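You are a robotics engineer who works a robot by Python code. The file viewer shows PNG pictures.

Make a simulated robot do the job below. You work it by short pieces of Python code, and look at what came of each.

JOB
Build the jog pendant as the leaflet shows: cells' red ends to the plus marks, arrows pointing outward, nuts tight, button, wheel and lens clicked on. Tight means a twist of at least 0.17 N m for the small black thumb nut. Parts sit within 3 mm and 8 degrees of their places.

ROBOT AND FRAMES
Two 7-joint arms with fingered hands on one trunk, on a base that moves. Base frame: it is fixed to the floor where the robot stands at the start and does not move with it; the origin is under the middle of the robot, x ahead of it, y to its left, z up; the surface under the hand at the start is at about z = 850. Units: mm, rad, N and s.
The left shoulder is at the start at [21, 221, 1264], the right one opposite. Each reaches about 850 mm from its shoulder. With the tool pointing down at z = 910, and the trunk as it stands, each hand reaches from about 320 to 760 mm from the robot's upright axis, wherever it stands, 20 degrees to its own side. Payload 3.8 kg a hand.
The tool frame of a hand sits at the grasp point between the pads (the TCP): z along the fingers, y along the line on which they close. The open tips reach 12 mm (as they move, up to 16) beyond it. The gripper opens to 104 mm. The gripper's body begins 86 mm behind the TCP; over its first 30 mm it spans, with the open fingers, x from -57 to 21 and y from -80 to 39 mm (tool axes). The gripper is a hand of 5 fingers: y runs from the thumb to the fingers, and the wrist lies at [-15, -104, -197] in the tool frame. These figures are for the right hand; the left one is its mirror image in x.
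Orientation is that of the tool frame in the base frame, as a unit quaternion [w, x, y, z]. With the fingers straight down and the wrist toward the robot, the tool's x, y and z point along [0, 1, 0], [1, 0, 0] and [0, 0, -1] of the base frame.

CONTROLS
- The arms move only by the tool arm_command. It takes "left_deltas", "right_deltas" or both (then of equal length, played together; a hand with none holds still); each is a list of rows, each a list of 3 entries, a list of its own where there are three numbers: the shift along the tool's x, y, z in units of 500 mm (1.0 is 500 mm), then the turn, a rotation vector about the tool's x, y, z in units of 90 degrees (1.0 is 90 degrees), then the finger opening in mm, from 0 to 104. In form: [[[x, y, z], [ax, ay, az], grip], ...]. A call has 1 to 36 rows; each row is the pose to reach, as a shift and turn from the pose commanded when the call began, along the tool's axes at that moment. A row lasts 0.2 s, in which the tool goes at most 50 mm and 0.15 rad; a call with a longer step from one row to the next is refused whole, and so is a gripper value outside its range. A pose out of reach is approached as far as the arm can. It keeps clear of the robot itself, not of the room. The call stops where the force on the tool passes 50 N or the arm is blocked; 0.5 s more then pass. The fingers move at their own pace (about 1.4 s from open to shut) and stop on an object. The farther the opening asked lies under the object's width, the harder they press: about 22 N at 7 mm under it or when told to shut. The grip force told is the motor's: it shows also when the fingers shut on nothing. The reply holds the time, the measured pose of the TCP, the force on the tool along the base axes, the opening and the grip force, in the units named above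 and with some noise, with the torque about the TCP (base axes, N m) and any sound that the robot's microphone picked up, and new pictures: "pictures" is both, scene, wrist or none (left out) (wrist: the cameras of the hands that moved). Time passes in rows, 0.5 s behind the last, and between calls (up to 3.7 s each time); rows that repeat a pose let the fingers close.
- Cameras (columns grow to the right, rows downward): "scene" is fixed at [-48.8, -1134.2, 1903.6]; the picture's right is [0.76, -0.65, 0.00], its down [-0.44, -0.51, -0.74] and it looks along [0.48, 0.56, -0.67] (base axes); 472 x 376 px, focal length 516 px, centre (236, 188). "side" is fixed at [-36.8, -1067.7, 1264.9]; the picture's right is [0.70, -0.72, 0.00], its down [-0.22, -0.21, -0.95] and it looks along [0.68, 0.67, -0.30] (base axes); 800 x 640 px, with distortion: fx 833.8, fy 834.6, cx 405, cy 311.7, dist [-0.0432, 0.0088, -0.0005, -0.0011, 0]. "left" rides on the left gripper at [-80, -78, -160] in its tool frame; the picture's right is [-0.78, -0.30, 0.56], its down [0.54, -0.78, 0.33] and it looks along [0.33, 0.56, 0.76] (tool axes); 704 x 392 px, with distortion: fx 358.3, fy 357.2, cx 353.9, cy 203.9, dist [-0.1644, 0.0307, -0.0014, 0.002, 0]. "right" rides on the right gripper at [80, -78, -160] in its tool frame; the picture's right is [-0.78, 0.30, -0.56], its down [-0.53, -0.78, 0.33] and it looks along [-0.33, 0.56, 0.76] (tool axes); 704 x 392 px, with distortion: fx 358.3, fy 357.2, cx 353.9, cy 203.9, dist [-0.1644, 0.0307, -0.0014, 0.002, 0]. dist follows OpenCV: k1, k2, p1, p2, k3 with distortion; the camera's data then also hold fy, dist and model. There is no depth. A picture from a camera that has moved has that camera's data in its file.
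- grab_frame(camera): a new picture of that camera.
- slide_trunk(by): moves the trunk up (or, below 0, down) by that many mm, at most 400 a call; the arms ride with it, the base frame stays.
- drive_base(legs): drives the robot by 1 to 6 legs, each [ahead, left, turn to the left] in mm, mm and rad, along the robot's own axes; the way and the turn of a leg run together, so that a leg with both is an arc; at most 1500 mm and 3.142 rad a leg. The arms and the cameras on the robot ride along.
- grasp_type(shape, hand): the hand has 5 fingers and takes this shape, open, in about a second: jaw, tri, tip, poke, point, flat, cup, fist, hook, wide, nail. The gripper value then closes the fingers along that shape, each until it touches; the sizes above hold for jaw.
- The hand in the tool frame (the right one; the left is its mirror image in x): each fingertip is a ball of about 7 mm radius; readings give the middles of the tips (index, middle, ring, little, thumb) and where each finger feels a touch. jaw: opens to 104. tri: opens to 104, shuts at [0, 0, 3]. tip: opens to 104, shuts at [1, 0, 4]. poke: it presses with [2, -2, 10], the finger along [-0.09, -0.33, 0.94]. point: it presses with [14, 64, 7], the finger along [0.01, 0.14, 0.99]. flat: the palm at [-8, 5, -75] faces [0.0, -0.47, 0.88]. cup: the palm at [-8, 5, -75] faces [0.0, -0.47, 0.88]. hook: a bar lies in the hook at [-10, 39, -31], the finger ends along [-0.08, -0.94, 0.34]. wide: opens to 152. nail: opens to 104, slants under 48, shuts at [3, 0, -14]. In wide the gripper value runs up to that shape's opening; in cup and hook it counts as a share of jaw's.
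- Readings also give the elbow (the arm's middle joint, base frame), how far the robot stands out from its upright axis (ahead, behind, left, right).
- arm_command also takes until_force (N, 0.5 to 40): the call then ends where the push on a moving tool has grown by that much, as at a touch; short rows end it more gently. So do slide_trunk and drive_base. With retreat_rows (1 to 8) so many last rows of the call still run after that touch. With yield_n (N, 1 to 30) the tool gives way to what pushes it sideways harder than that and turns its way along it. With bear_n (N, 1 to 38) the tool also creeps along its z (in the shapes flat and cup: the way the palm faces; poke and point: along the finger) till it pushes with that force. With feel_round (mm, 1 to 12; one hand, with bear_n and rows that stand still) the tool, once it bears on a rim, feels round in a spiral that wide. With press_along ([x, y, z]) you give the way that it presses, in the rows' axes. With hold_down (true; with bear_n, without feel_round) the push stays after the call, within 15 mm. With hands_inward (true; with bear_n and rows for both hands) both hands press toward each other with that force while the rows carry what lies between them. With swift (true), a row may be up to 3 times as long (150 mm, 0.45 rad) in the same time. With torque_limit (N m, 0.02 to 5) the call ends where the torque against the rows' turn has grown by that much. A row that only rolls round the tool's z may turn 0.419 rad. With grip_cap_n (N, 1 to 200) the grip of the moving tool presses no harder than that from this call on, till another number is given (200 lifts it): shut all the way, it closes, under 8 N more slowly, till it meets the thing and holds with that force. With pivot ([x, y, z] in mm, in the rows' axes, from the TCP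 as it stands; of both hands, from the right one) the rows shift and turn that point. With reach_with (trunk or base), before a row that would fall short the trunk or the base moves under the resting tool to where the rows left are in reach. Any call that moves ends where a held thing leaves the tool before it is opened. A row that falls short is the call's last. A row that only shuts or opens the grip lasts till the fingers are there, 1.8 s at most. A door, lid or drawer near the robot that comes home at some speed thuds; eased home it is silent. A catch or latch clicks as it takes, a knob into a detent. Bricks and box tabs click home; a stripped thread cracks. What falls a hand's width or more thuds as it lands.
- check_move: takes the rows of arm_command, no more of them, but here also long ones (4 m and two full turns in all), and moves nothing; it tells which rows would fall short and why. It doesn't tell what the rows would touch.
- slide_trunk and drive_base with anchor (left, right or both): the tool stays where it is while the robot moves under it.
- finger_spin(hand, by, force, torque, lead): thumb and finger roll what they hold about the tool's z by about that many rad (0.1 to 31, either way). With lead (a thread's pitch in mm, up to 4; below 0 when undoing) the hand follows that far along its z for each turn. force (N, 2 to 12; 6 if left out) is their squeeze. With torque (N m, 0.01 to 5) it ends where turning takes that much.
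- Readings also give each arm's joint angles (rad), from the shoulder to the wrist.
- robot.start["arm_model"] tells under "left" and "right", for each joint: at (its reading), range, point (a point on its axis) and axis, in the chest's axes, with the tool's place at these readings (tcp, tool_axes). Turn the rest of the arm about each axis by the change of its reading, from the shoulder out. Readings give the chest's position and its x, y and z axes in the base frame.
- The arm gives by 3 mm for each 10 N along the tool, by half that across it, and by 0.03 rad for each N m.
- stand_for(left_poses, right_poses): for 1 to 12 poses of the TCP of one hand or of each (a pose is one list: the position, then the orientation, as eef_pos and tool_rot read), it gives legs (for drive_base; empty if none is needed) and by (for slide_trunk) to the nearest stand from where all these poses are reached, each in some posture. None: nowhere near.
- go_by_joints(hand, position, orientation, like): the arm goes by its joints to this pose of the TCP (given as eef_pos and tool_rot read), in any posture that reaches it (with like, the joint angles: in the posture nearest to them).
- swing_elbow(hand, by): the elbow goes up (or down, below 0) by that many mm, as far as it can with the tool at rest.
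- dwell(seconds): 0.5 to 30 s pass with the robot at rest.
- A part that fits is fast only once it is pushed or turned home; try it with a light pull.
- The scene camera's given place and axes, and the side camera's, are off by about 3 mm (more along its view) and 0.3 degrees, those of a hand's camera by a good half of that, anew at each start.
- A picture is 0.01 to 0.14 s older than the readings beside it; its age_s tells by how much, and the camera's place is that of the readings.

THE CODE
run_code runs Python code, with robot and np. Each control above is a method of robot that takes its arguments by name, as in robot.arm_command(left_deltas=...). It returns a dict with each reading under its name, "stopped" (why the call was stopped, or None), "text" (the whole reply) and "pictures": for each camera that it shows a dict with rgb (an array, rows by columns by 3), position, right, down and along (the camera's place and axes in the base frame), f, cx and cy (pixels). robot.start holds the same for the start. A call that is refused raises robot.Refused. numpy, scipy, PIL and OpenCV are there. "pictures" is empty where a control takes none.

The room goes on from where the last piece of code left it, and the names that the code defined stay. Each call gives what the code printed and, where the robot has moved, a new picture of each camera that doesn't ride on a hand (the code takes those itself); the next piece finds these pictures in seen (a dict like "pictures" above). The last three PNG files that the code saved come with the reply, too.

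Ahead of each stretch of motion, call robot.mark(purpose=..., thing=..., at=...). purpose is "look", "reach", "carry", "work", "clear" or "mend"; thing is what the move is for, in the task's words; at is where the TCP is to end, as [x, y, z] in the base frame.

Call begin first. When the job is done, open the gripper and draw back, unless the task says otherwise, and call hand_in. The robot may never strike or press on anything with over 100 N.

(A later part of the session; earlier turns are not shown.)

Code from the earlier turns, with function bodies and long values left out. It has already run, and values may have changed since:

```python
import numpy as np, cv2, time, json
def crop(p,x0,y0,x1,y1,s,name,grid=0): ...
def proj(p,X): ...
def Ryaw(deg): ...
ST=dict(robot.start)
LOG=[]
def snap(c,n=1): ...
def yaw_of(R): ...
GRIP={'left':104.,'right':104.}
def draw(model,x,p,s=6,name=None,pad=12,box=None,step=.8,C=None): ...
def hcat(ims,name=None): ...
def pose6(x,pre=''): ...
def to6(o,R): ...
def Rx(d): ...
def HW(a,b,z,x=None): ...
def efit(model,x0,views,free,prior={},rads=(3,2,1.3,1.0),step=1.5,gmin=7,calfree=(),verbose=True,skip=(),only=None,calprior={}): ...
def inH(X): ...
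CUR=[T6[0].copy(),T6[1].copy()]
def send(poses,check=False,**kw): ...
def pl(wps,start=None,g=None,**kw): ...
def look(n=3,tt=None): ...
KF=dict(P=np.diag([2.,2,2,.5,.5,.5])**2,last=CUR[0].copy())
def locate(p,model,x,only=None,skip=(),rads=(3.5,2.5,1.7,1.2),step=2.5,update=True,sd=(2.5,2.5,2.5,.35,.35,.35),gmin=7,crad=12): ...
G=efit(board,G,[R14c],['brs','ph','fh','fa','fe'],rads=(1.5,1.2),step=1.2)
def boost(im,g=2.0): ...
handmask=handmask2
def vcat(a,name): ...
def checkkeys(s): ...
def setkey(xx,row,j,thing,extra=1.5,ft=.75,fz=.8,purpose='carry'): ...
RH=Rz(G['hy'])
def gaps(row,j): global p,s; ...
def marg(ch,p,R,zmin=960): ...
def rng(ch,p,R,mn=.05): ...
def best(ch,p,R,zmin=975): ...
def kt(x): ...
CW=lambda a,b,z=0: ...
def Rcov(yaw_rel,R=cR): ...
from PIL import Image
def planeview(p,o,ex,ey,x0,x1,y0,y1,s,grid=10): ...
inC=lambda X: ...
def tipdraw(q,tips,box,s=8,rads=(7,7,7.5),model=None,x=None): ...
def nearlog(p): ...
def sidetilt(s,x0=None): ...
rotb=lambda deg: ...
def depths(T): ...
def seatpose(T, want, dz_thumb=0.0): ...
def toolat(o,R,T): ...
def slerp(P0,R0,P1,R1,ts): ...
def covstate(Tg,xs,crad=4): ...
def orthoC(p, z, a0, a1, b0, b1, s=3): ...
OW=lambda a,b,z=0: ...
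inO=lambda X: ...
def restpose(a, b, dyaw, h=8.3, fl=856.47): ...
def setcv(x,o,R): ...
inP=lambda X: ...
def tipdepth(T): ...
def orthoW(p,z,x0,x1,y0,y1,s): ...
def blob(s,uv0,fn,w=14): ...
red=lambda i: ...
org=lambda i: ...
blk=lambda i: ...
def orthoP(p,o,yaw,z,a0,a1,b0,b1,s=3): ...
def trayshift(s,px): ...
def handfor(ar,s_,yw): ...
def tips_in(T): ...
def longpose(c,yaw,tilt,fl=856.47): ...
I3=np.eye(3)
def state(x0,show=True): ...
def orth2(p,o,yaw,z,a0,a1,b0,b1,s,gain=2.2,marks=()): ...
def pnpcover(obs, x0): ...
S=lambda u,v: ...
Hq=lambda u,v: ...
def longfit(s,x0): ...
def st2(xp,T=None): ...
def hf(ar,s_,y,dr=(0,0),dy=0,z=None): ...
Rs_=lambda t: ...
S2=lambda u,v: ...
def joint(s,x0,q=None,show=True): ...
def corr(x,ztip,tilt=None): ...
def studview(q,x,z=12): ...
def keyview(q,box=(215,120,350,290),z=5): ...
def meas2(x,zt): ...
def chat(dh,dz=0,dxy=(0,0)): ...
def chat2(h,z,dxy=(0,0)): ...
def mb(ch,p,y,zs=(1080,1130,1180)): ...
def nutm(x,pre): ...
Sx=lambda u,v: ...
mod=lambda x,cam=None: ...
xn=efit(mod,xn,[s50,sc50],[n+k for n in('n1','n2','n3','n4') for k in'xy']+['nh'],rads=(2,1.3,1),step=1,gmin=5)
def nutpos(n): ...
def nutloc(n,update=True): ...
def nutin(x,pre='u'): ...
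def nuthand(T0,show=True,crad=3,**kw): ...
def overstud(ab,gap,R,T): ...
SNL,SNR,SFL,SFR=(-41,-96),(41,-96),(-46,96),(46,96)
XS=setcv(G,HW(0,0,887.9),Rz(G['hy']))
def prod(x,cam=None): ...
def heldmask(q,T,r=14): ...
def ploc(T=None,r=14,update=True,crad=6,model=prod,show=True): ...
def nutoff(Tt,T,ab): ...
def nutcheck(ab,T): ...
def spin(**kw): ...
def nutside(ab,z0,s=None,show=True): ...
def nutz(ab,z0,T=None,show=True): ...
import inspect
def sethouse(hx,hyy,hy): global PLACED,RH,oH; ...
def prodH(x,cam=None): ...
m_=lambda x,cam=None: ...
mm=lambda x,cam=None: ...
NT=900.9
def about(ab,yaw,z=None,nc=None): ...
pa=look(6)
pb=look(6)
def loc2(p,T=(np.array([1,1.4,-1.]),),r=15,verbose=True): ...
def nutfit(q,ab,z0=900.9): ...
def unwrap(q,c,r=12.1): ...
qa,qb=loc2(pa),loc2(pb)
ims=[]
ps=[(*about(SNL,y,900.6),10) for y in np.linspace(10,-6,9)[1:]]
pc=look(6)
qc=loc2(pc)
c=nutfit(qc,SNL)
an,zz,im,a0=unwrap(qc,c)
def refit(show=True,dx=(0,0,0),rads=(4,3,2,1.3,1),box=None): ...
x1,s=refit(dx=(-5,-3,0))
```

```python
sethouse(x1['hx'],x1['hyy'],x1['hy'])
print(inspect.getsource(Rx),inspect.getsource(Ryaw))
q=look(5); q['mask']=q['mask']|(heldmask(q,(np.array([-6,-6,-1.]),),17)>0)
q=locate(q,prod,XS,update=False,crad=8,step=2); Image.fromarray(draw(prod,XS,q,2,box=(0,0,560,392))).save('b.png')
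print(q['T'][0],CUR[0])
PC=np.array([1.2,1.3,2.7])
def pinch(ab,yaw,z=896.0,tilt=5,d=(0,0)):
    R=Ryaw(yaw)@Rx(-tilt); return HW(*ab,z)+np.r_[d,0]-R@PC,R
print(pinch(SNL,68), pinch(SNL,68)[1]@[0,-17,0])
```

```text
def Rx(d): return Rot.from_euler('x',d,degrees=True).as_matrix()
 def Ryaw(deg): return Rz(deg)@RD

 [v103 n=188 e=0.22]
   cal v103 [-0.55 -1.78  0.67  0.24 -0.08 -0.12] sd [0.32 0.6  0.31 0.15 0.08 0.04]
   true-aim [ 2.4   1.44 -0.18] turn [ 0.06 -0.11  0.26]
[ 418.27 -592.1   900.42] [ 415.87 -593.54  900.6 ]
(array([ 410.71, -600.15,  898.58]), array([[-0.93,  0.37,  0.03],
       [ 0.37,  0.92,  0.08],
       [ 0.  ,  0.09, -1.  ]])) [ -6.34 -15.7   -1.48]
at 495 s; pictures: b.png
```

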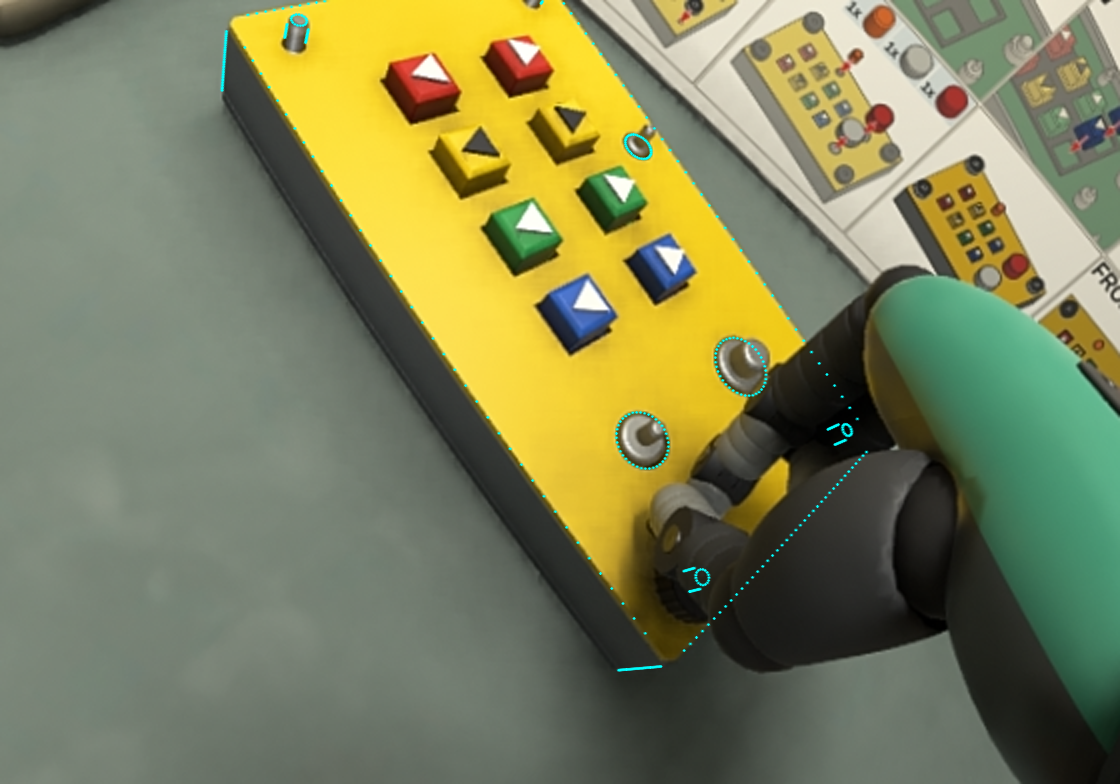

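```python
CUR[0]=np.array([417.4,-592.6,900.5]); KF['last']=CUR[0].copy(); GRIP['right']=12
R0=CUR[1]; pe,Re=pinch(SNL,68,z=896+4)
robot.mark(purpose='mend',thing='thumb nut',at=pe.round(1).tolist())
ps=[(CUR[0]+2*R0[:,1]+[0,0,1.5],R0,18),(CUR[0]+4*R0[:,1]+[0,0,5],R0,26),(CUR[0]+4*R0[:,1]+[0,0,11],R0,34)]
ps+=pl([(pinch(SNL,10,912,1)[0],pinch(SNL,10,912,1)[1],38),(*pinch(SNL,55,912),38),(*pinch(SNL,68,907),38)],start=ps[-1][:2],g=34,v=12,w=.11,rnd=5)
r=send(ps,check=True)
x1,s=refit(); sethouse(x1['hx'],x1['hyy'],x1['hy'])
q=ploc((np.array([1,1.4,8.]),),15)
print('nut in tool',q['T'][1].T@(HW(*SNL,NT)-q['T'][0]))
```

```text
t 498.4 stopped: None | pos [407.0, -597.8, 908.4] F [-0.1, -0.9, -0.3] T [0.01, 0.0, 0.01] w 36.4 gf 0.1 | q [1.791, 1.92, -1.941, 1.56, 2.292, -1.311, -1.662] elbow [77.0, -600.4, 1179.8]
   > right joints allow a turn about the tool's z of: [1.222, -1.745]
   aim [ 410.71 -600.15  909.58] cam-aim [-2.89  1.7   0.58] eef-aim [-3.71  2.35 -1.18] turn [ 0.19 -0.4  -0.09] 16 rows; tips [-0.1, 25.8, 3.8] [0.0, -26.8, 3.6]
hx=495.06(0.13) hyy=-537.62(0.12) hy=-31.32(0.05) [side n=209 e=0.18]
   shift -0.21 0.2 0.15
 [v104 n=133 e=0.15]
   cal v104 [-0.39 -0.65  0.42 -0.04  0.21  0.19] sd [0.67 0.45 0.27 0.1  0.15 0.14]
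   true-aim [0.26 0.62 0.02] turn [ 0.11 -0.09 -0.25]
nut in tool [1.25 0.02 8.73]
at 498 s; pictures: scene, side, c.png, b.png
```

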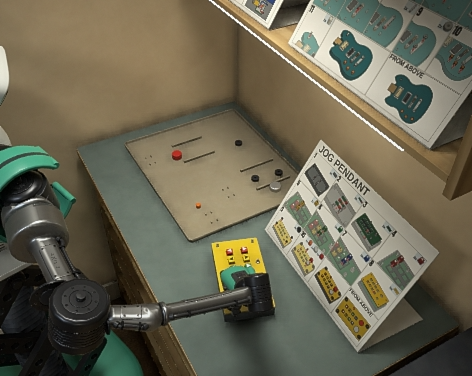

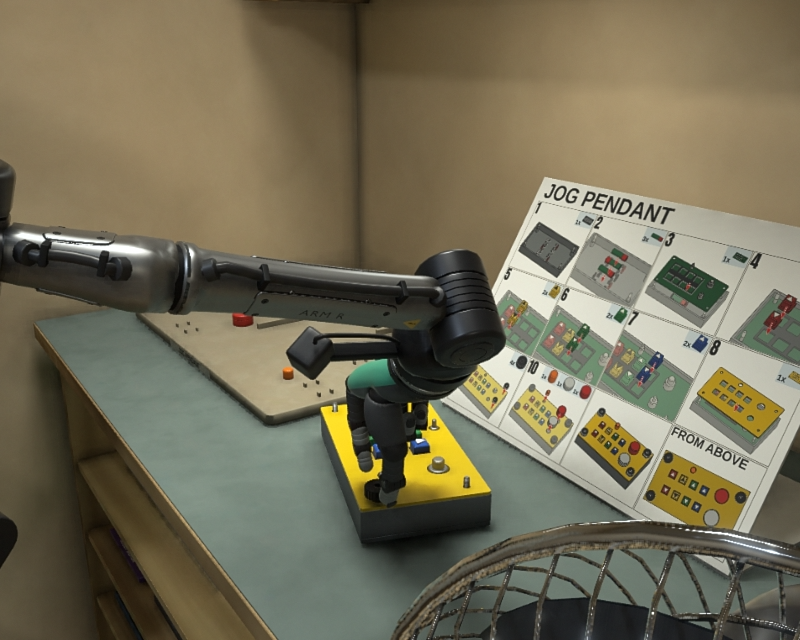

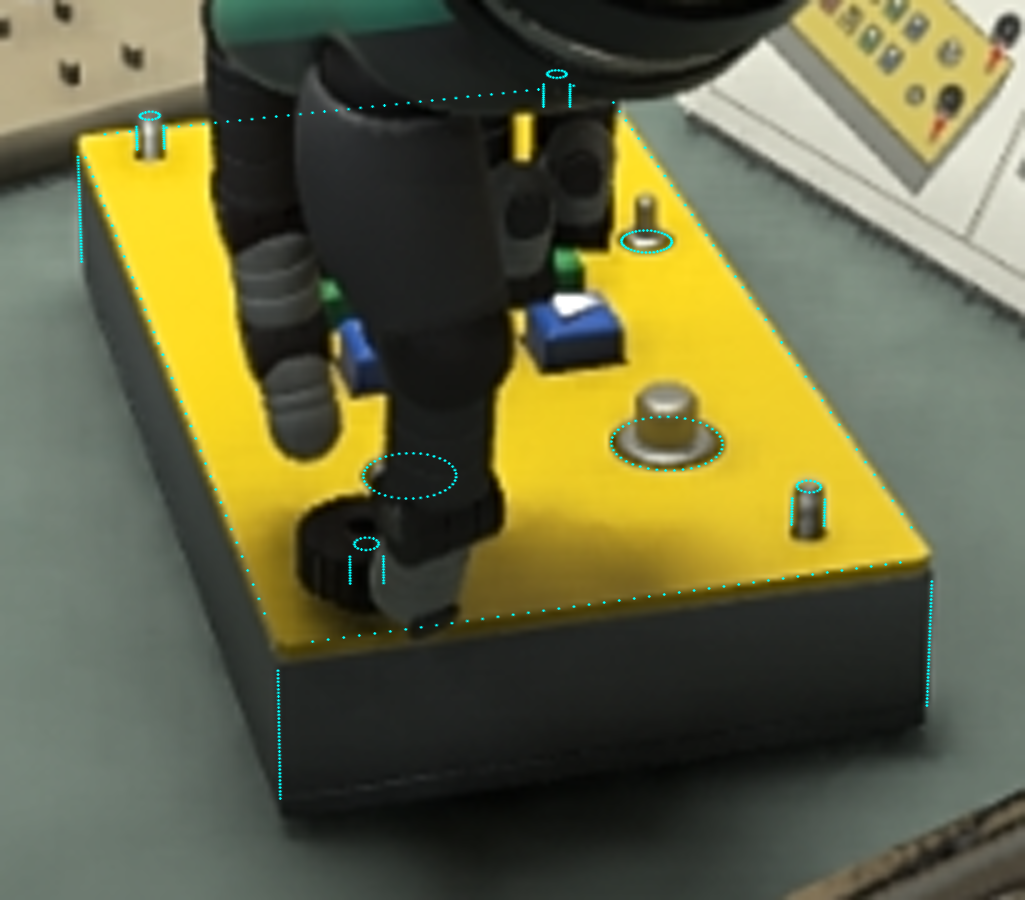

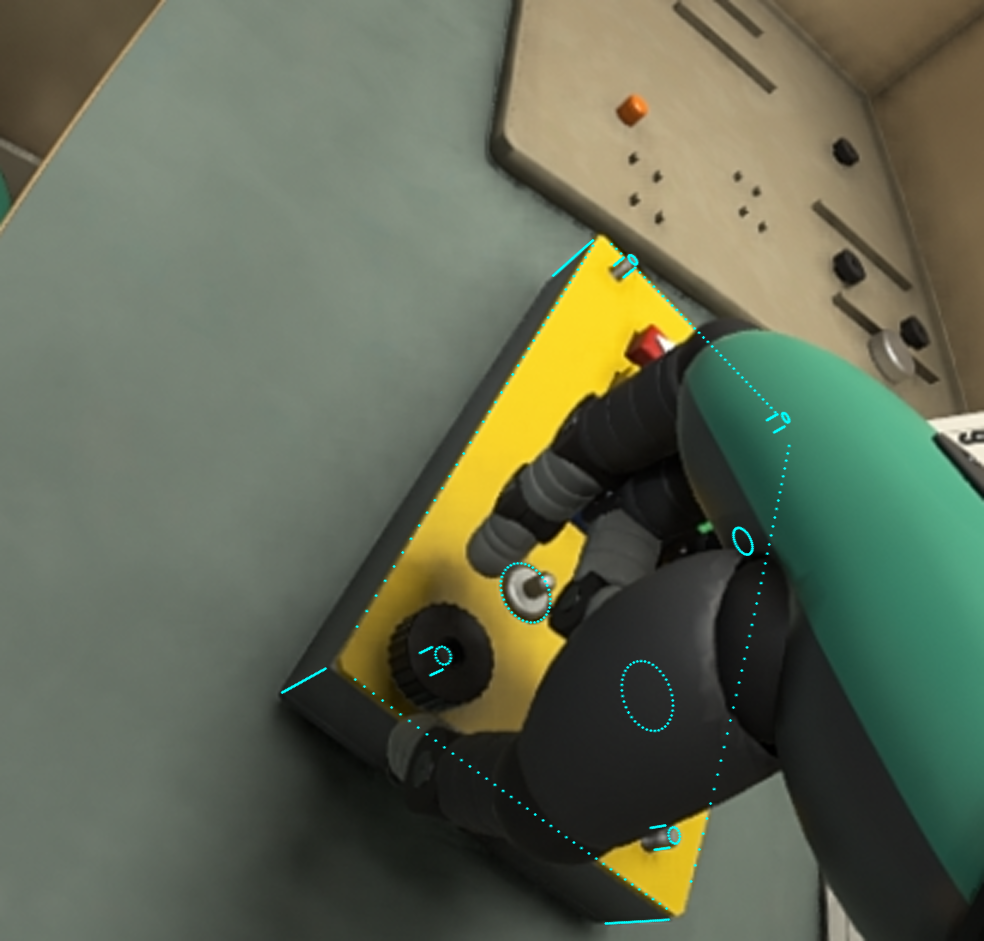

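```python
robot.mark(purpose='work',thing='thumb nut',at=pinch(SNL,45)[0].round(1).tolist())
ps=pl([(*pinch(SNL,68,896.2),32)],v=5)+[(*pinch(SNL,68,896.2),10)]*3
r=send(ps,grip_cap_n=12)
def kn(ab,T=(np.array([1,1.4,-2.]),)):
    p=look(6); q=loc2(p,T); c=nutfit(q,ab); an,zz,im,a0=unwrap(q,c)
    print('   nut',c.round(2),'stud',HW(*ab,0)[:2].round(2),'TCP',q['T'][0].round(1),'yaw %.1f'%yaw_of(q['T'][1]),'nut in tool',(q['T'][1].T@(c-q['T'][0])).round(2))
    return dict(q=q,c=c,an=an,zz=zz,im=im,a0=a0)
def knshow(ks,a0,a1,name='a.png'):
    out=[]
    for k in ks:
        i=(np.arange(int((a0+180)*2),int((a1+180)*2)))%720; out.append(cv2.resize(np.clip(k['im'][:,i]*4,0,255).astype(np.uint8),None,fx=4,fy=1.5))
    vcat(out,name)
K=[kn(SNL)]
ps=[(*pinch(SNL,y,896.2),10) for y in np.linspace(68,50,10)[1:]]
r=send(ps,torque_limit=0.23); K.append(kn(SNL)); knshow(K,120,240)
hcat([boost(crop(k['q'],280,210,400,330,7,'tmp_.jpg'),1.5) for k in K],'b.png')
```

```text
t 501.1 stopped: None | pos [406.6, -599.0, 899.4] F [1.3, 2.3, 0.3] T [0.0, -0.03, -0.02] w 18.7 gf 12.3 | q [1.785, 1.908, -1.972, 1.545, 2.304, -1.286, -1.688] elbow [78.5, -603.5, 1179.9]
   > right_mean force: [0.92, 1.94, 0.0]
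   > right_touch: [[1.2, 13.1, 4.5], -, -, -, [-0.6, -12.5, 2.6]]
   > right joints allow a turn about the tool's z of: [1.222, -1.745]
   aim [ 410.66 -600.18  898.78] cam-aim [-2.37  1.87  0.21] eef-aim [-4.06  1.18  0.62] turn [ 0.07 -0.27 -0.11] 7 rows; tips [1.6, 16.8, 4.3] [0.2, -17.1, 3.0]
 [v105 n=115 e=0.15]
   cal v105 [-0.38  0.17  0.41  0.02  0.13  0.15] sd [0.65 0.56 0.33 0.12 0.15 0.15]
   true-aim [ 0.23  0.1  -0.36] turn [ 0.12 -0.05 -0.15]
   nut [ 410.17 -598.54  900.9 ] stud [ 410.12 -598.31] TCP [ 410.9 -600.1  898.4] yaw 67.9 nut in tool [ 1.26  1.37 -2.37]
t 504.2 stopped: None | pos [404.5, -597.4, 898.3] F [-2.3, 5.4, -0.1] T [-0.01, -0.02, 0.14] w 18.7 gf 12.2 | q [1.74, 2.035, -1.934, 1.696, 2.257, -1.066, -1.435] elbow [42.3, -593.9, 1178.6]
   > right_touch: [[-1.0, 12.5, 3.2], -, -, -, [0.4, -11.0, 3.0]]
   > right joints allow a turn about the tool's z of: [0.873, -2.094]
   aim [ 410.06 -600.25  898.78] cam-aim [-3.1   2.27  0.28] eef-aim [-5.56  2.85 -0.48] turn [-0.07  0.01  0.26] 9 rows; tips [0.6, 17.3, 3.5] [2.0, -16.4, 2.0]
 [v106 n=143 e=0.15]
   cal v106 [-1.14 -0.37 -0.64  0.09 -0.26 -0.29] sd [0.47 0.96 0.78 0.19 0.1  0.1 ]
   true-aim [-1.73  1.   -0.38] turn [-0.1   0.14  0.36]
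   nut [ 409.84 -598.58  900.9 ] stud [ 410.12 -598.31] TCP [ 408.3 -599.3  898.4] yaw 50.4 nut in tool [-0.73  1.69 -2.37]
at 504 s; pictures: scene, side, a.png, b.png
```

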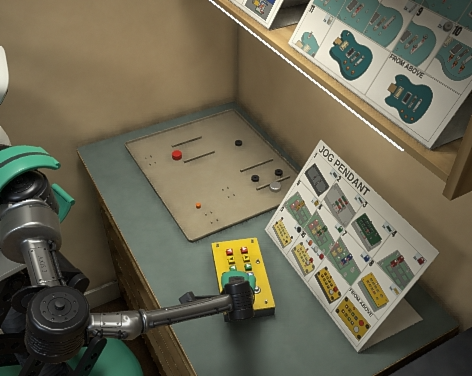

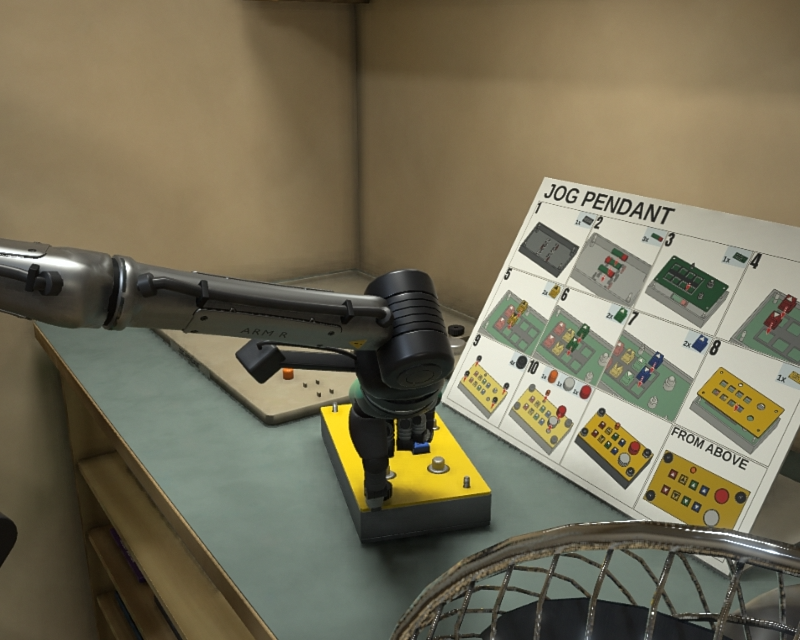

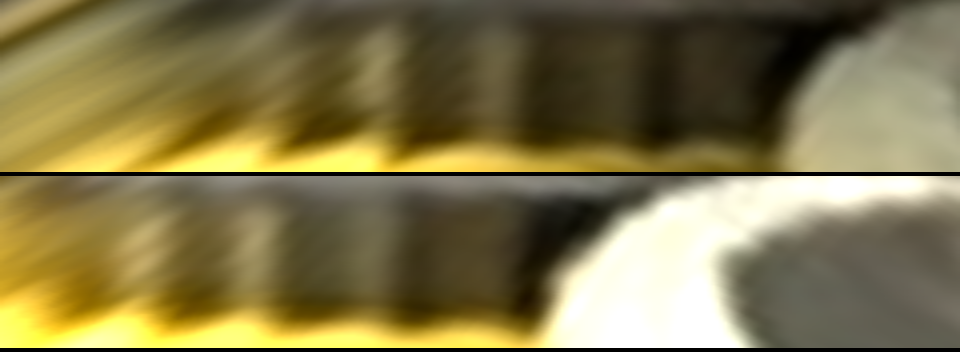

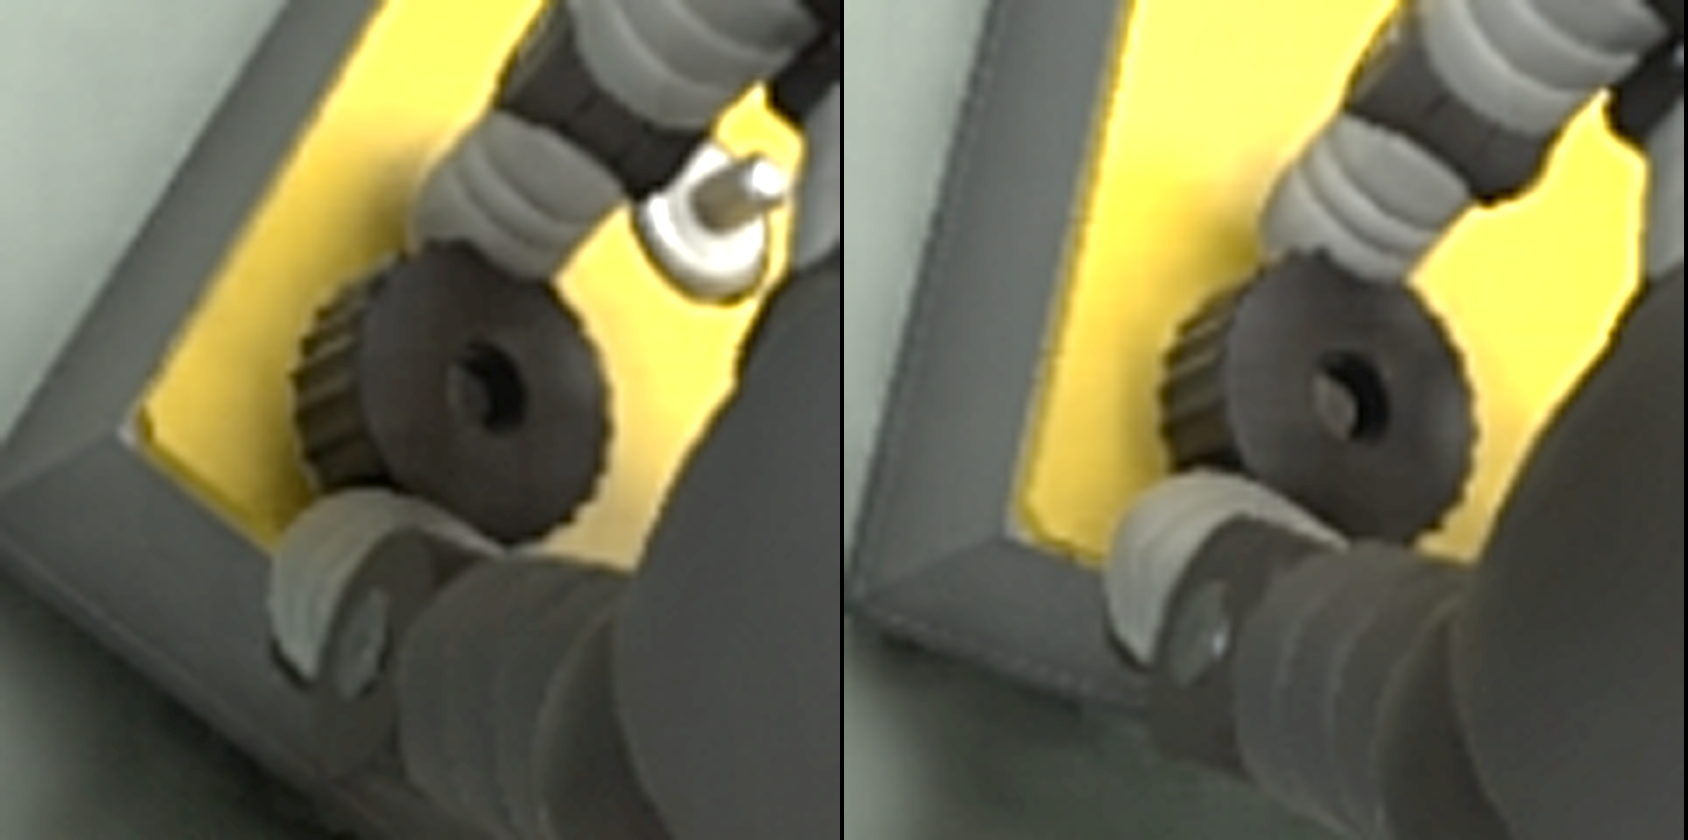

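```python
CUR[0]=K[-1]['q']['T'][0].copy(); KF['last']=CUR[0].copy()
d0=CUR[0]-pinch(SNL,50,896.2)[0]; print(d0)
ps=[(pinch(SNL,y,896.0)[0]+d0*(1-f),pinch(SNL,y)[1],10) for y,f in zip(np.linspace(50,43,5)[1:],np.linspace(0,1,5)[1:])]
r=send(ps,torque_limit=0.14); K.append(kn(SNL)); knshow(K,120,240)
hcat([boost(crop(k['q'],280,210,400,330,7,'tmp_.jpg'),1.5) for k in K[-2:]],'b.png')
```

```text
[-1.73  1.   -0.38]
t 505.3 stopped: None | pos [405.7, -597.0, 898.4] F [-2.8, 5.2, 0.7] T [-0.02, 0.02, 0.17] w 17.5 gf 12.1 | q [1.751, 2.08, -1.939, 1.744, 2.22, -0.991, -1.323] elbow [30.6, -590.2, 1179.2]
   > right_touch: [[-1.4, 11.5, 3.9], -, -, -, [-2.0, -11.1, 3.1]]
   > right joints allow a turn about the tool's z of: [0.698, -2.269]
   aim [ 409.82 -600.23  898.58] cam-aim [-3.14  2.22  0.97] eef-aim [-4.12  3.23 -0.18] turn [0.42 0.04 0.44] 4 rows; tips [0.6, 15.8, 4.2] [-0.3, -16.1, 3.1]
 [v107 n=158 e=0.13]
   cal v107 [-1.75 -1.56 -1.27  0.   -0.1   0.27] sd [0.41 0.82 0.64 0.17 0.1  0.09]
   true-aim [-2.18  2.1   0.23] turn [ 0.21  0.14 -0.15]
   nut [ 409.92 -598.46  900.9 ] stud [ 410.12 -598.31] TCP [ 407.6 -598.1  898.8] yaw 42.8 nut in tool [-1.79  1.62 -1.97]
at 505 s; pictures: scene, side, a.png, b.png
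```

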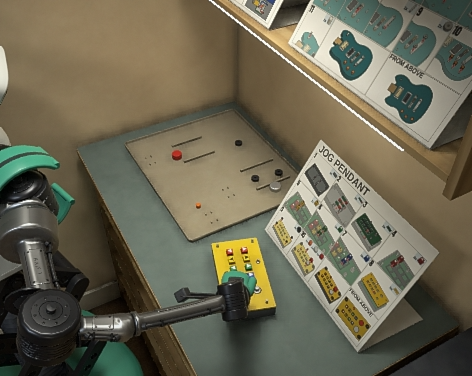

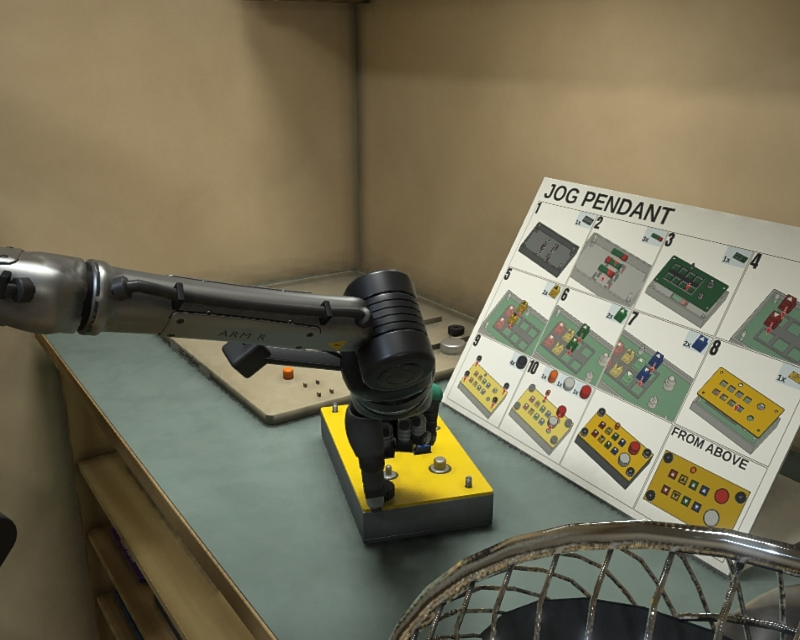

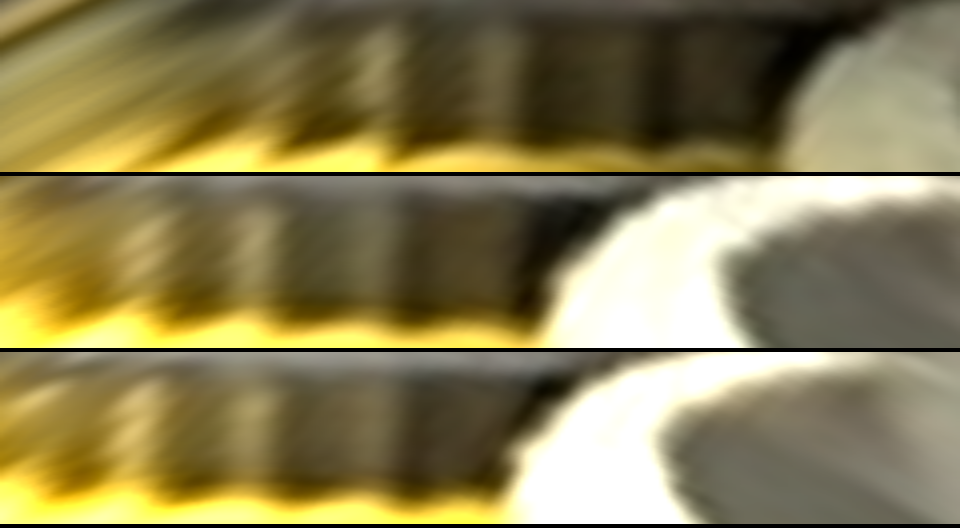

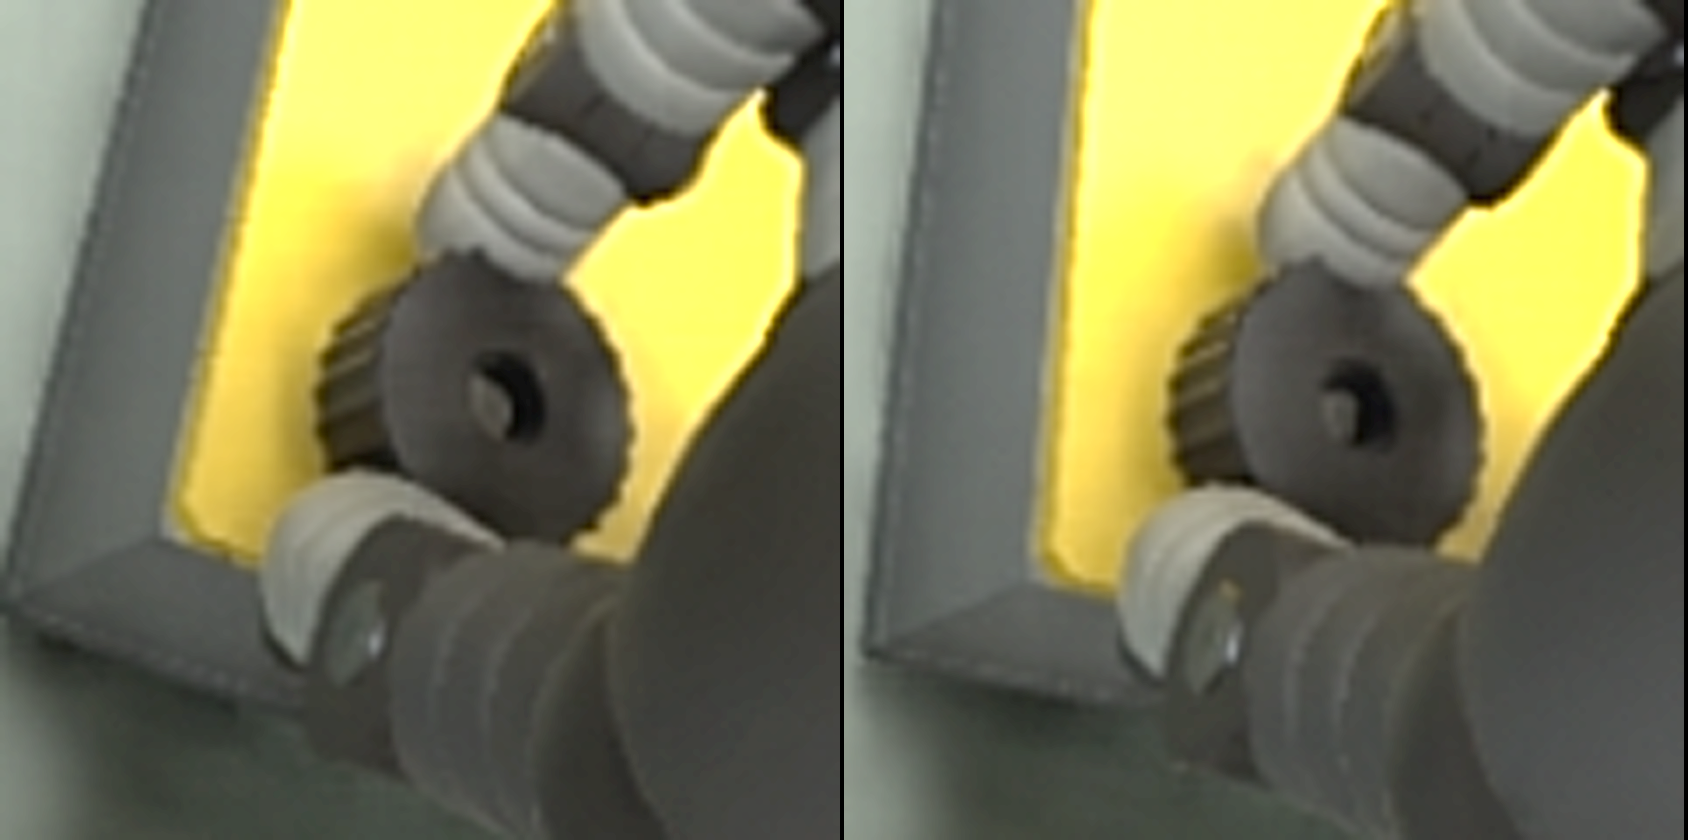

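```python
x1,s=refit(dx=(2,-1,0)); Tq=K[-1]['q']['T']; loc_=(inH(Tq[0]),RH.T@Tq[1])
sethouse(x1['hx'],x1['hyy'],x1['hy']); CUR[0]=HW(*loc_[0]); KF['last']=CUR[0].copy(); print(CUR[0],pinch(SNL,43,896.0)[0])
r=send([(*pinch(SNL,43,896.0),24)][:0]+[(CUR[0],CUR[1],25)]+[(*pinch(SNL,y,896.0),25) for y in(47,53,58,60)])
k0=kn(SNL)
```

```text
hx=495.47(0.13) hyy=-538.68(0.13) hy=-30.73(0.05) [side n=189 e=0.19]
   shift 0.41 -1.06 0.6
[ 408.69 -600.09  898.81] [ 410.88 -602.17  898.58]
t 508.6 stopped: None | pos [410.2, -602.9, 898.8] F [0.3, 0.1, 0.4] T [0.03, 0.03, -0.03] w 24.9 gf 0.0 | q [1.791, 1.953, -1.97, 1.583, 2.29, -1.199, -1.581] elbow [68.2, -597.1, 1174.3]
   > right joints allow a turn about the tool's z of: [1.047, -1.92]
   aim [ 411.45 -602.17  898.58] cam-aim [-0.12 -1.12 -0.1 ] eef-aim [-1.25 -0.73  0.22] turn [ 0.11 -0.3  -0.3 ] 5 rows; tips [0.2, 20.3, 4.0] [-0.4, -20.2, 2.7]
 [v108 n=123 e=0.13]
   cal v108 [ 1.56  1.84  0.57 -0.14  0.3   0.15] sd [0.62 1.04 1.12 0.23 0.13 0.12]
   true-aim [ 2.48 -2.37  0.16] turn [ 0.   -0.2  -0.31]
   nut [ 411.33 -600.17  900.9 ] stud [ 411.18 -600.25] TCP [ 413.9 -604.5  898.7] yaw 59.7 nut in tool [ 4.45  2.65 -1.95]
at 509 s; pictures: scene, side, c.png
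```

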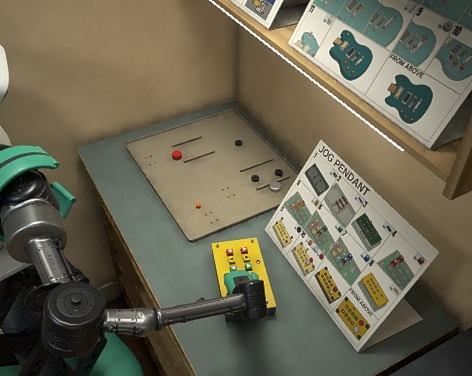

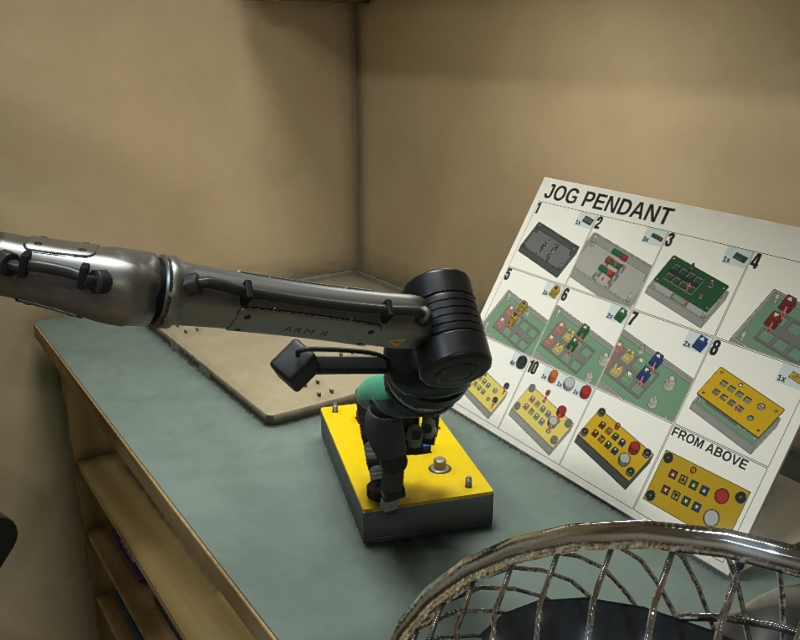

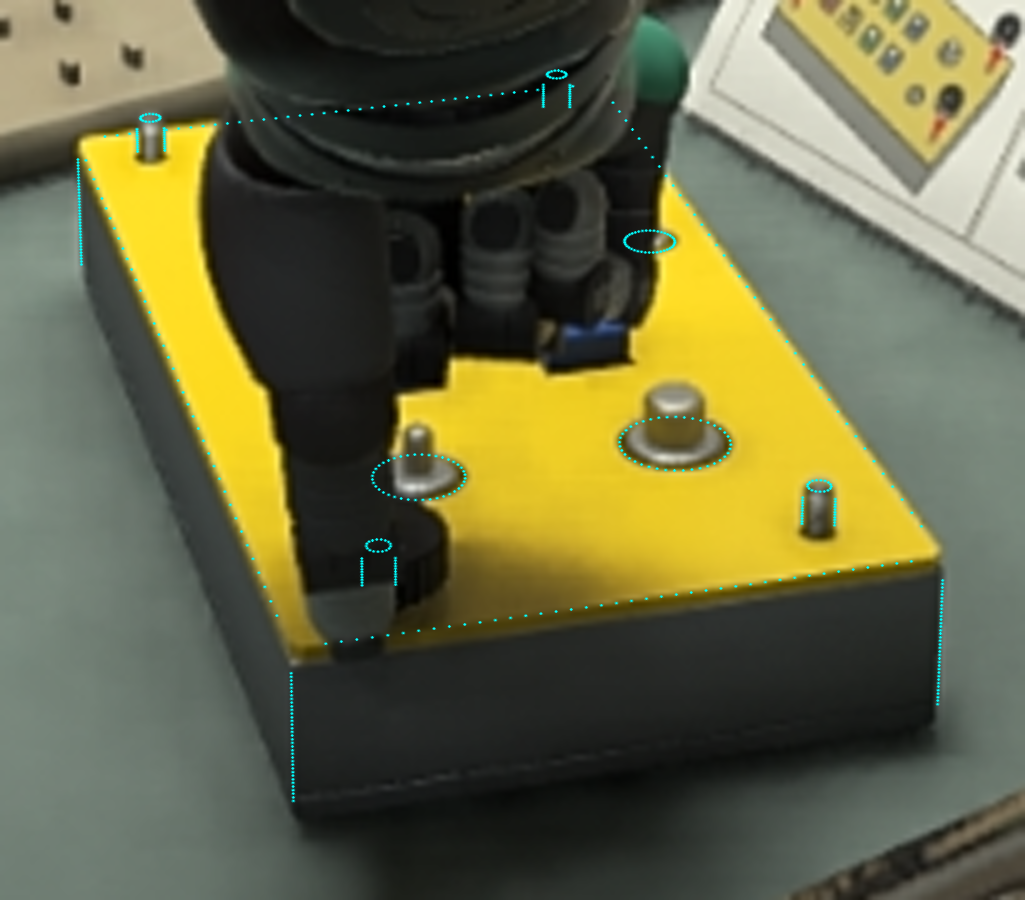

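```python
CUR[0]=k0['q']['T'][0].copy(); KF['last']=CUR[0].copy()
def pin2(c,yaw,z=896.0,tilt=5,px=1.2):
    R=Ryaw(yaw)@Rx(-tilt); return np.r_[c[:2],z]-R@np.array([px,1.3,2.7]),R
c=HW(*SNL,0)
r=send([(*pin2(c,60,px=1.5),25)]*2+[(*pin2(c,60,px=1.5),10)]*3,grip_cap_n=18)
K=[kn(SNL)]
```

```text
t 510.8 stopped: None | pos [404.3, -601.1, 897.9] F [-9.1, -1.4, 1.3] T [-0.1, 0.16, 0.06] w 13.8 gf 15.6 | q [1.785, 1.963, -1.967, 1.599, 2.283, -1.203, -1.58] elbow [62.1, -598.1, 1178.0]
   > right_mean force: [-2.07, -0.11, -0.08]
   > right_touch: [[-0.3, 4.1, 6.6], -, -, -, [0.0, -10.5, 7.7]]
   > right joints allow a turn about the tool's z of: [1.047, -1.92]
   aim [ 411.71 -602.32  898.58] cam-aim [-5.48  3.02 -0.3 ] eef-aim [-7.41  1.22 -0.68] turn [0.19 0.08 0.28] 5 rows; tips [4.2, 3.8, 1.3] [-1.0, -8.7, 1.4]
 [v109 n=74 e=0.21]
   cal v109 [-2.63 -2.26  0.11 -0.   -0.45  0.52] sd [0.92 1.15 1.21 0.25 0.17 0.16]
   true-aim [-3.71  2.91 -1.73] turn [ 0.27  0.61 -0.19]
   nut [ 410.69 -602.11  900.9 ] stud [ 411.18 -600.25] TCP [ 408.  -599.4  896.8] yaw 59.8 nut in tool [-3.64 -0.62 -4.16]
at 511 s; pictures: scene, side
```

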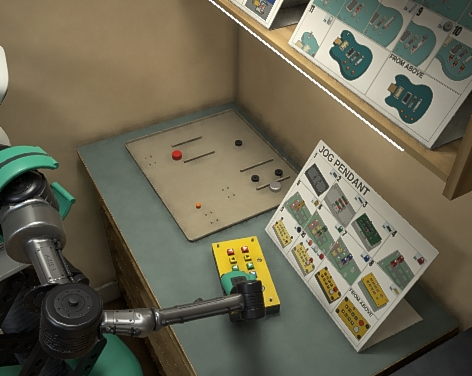

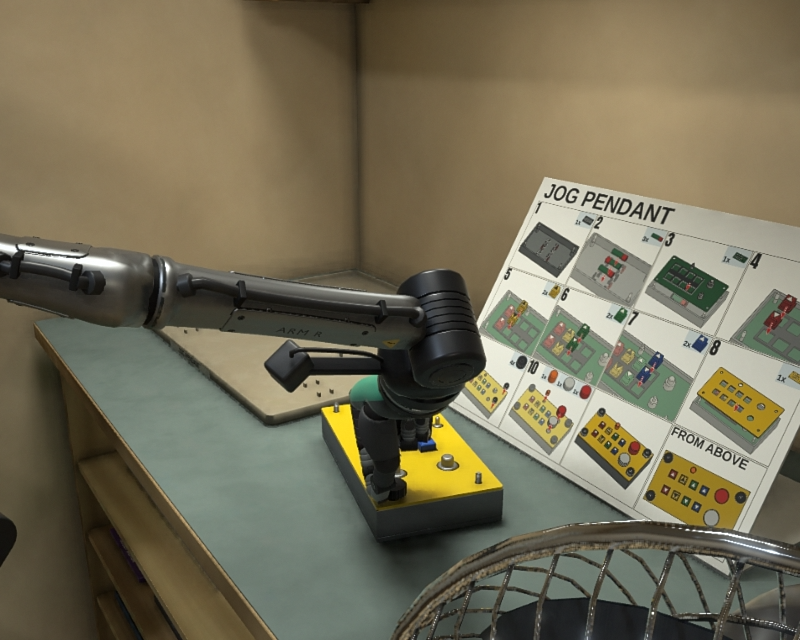

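```python
robot.mark(purpose='mend',thing='thumb nut',at=(CUR[0]+[0,0,1.5]).round(1).tolist())
r=send([(CUR[0]+[0,0,1.5],CUR[1],38)]*2,grip_cap_n=12)
x1,s=refit(dx=(4,-4,3),rads=(5,4,3,2,1.3,1))
```

```text
t 512.1 stopped: None | pos [407.7, -600.1, 900.6] F [-0.1, 1.7, 0.0] T [0.0, 0.04, 0.0] w 39.0 gf 0.0 | q [1.787, 1.96, -1.963, 1.599, 2.285, -1.203, -1.578] elbow [65.5, -596.9, 1176.4]
   > right joints allow a turn about the tool's z of: [1.047, -1.92]
   aim [ 411.71 -602.32  900.08] cam-aim [-2.29  0.98  0.62] eef-aim [-4.01  2.22  0.52] turn [ 0.15 -0.34  0.16] 2 rows; tips [0.3, 28.3, 3.8] [-0.3, -26.9, 2.4]
hx=502.35(0.13) hyy=-539.76(0.13) hy=-27.71(0.06) [side n=185 e=0.24]
   shift 6.88 -1.09 3.02
at 512 s; pictures: scene, side, c.png
```

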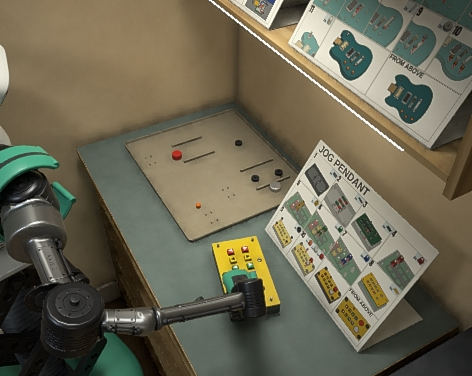

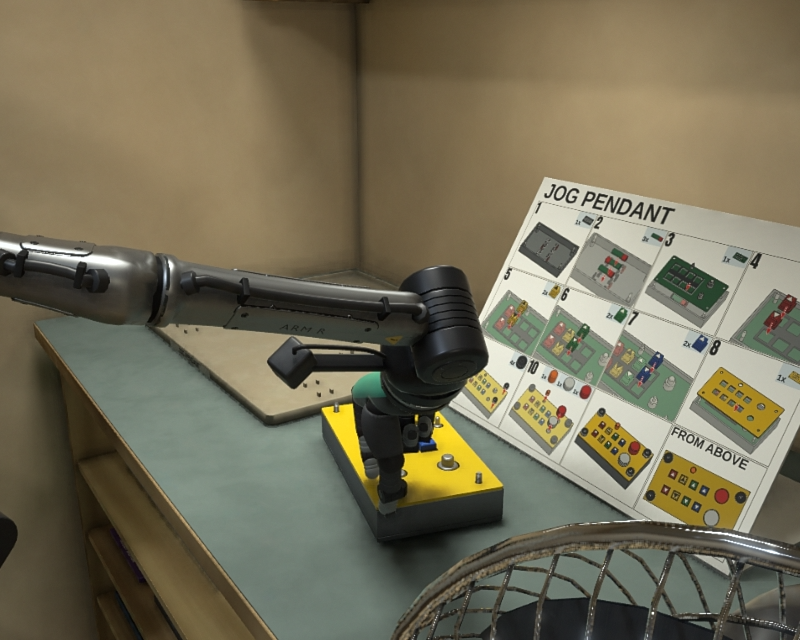

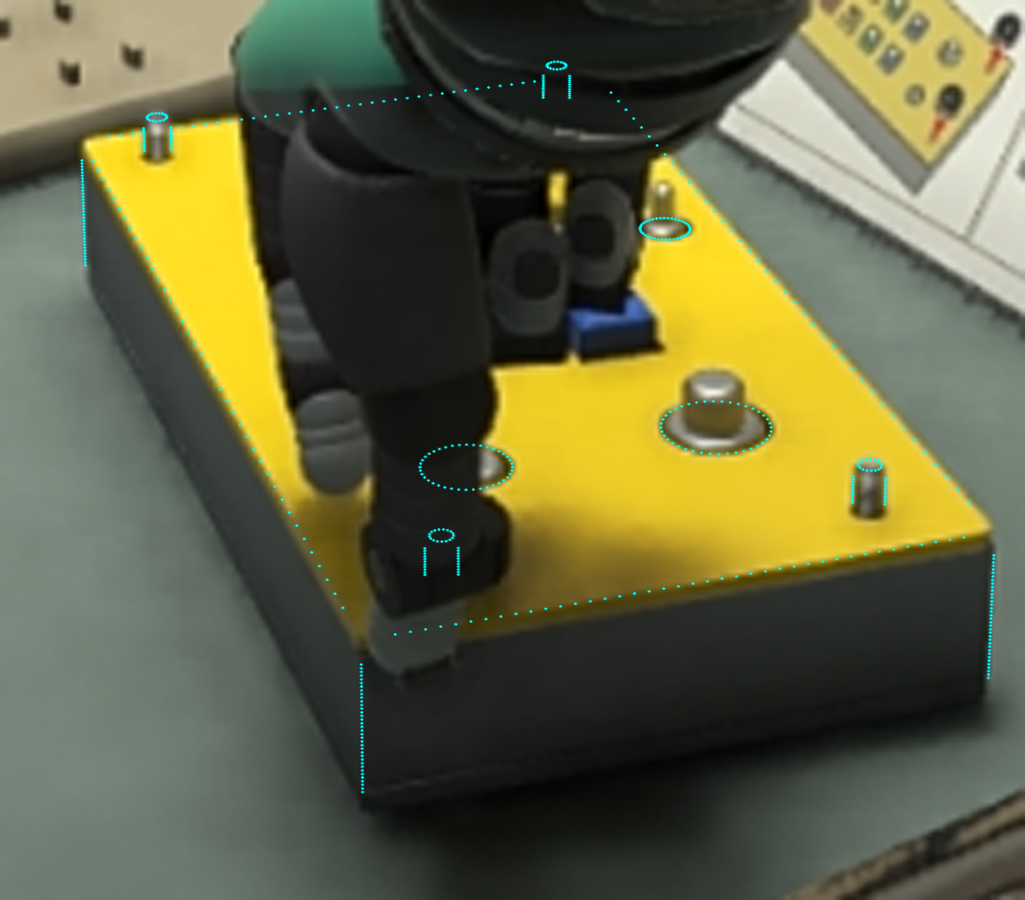

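```python
sethouse(x1['hx'],x1['hyy'],x1['hy'])
k1=kn(SNL,(np.array([-8,5,-1.]),))
hcat([boost(crop(k['q'],280,200,410,340,5,'tmp_.jpg'),1.5) for k in (k0,K[0],k1)],'b.png')
knshow([k0,k1],120,240)
for l in LOG[-9:]: print(l['time_s'],l['right_ft_torque'],l['right_force'],l['right_grip_width'],l['right_grip_force'],l['right_fingertips'][0],l['right_fingertips'][4],l['right_eef_pos'])
```

```text
[v110 n=109 e=0.14]
   cal v110 [ 0.57 -0.52 -0.36  0.09 -0.05 -0.14] sd [0.56 0.89 1.29 0.2  0.13 0.13]
   true-aim [0.13 0.54 0.82] turn [-0.02 -0.02  0.18]
   nut [ 421.24 -605.92  900.9 ] stud [ 421.42 -605.69] TCP [ 411.8 -601.8  900.9] yaw 60.2 nut in tool [-10.21   1.08   0.1 ]
491.6 [0.07, -0.03, 0.09] [3.1, 0.9, -0.1] 19.3 17.9 [1.3, 16.2, 3.8] [-2.4, -15.8, 2.6] [415.2, -590.6, 900.3]
494.9 [0.03, -0.04, 0.0] [7.6, 4.6, -0.1] 12.4 14.8 [2.5, 5.4, 1.2] [7.6, 1.5, -3.1] [417.0, -589.4, 901.0]
498.4 [0.01, 0.0, 0.01] [-0.1, -0.9, -0.3] 36.4 0.1 [-0.1, 25.8, 3.8] [0.0, -26.8, 3.6] [407.0, -597.8, 908.4]
501.1 [0.0, -0.03, -0.02] [1.3, 2.3, 0.3] 18.7 12.3 [1.6, 16.8, 4.3] [0.2, -17.1, 3.0] [406.6, -599.0, 899.4]
504.2 [-0.01, -0.02, 0.14] [-2.3, 5.4, -0.1] 18.7 12.2 [0.6, 17.3, 3.5] [2.0, -16.4, 2.0] [404.5, -597.4, 898.3]
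505.3 [-0.02, 0.02, 0.17] [-2.8, 5.2, 0.7] 17.5 12.1 [0.6, 15.8, 4.2] [-0.3, -16.1, 3.1] [405.7, -597.0, 898.4]
508.6 [0.03, 0.03, -0.03] [0.3, 0.1, 0.4] 24.9 0.0 [0.2, 20.3, 4.0] [-0.4, -20.2, 2.7] [410.2, -602.9, 898.8]
510.8 [-0.1, 0.16, 0.06] [-9.1, -1.4, 1.3] 13.8 15.6 [4.2, 3.8, 1.3] [-1.0, -8.7, 1.4] [404.3, -601.1, 897.9]
512.1 [0.0, 0.04, 0.0] [-0.1, 1.7, 0.0] 39.0 0.0 [0.3, 28.3, 3.8] [-0.3, -26.9, 2.4] [407.7, -600.1, 900.6]
at 512 s; pictures: b.png, a.png
```

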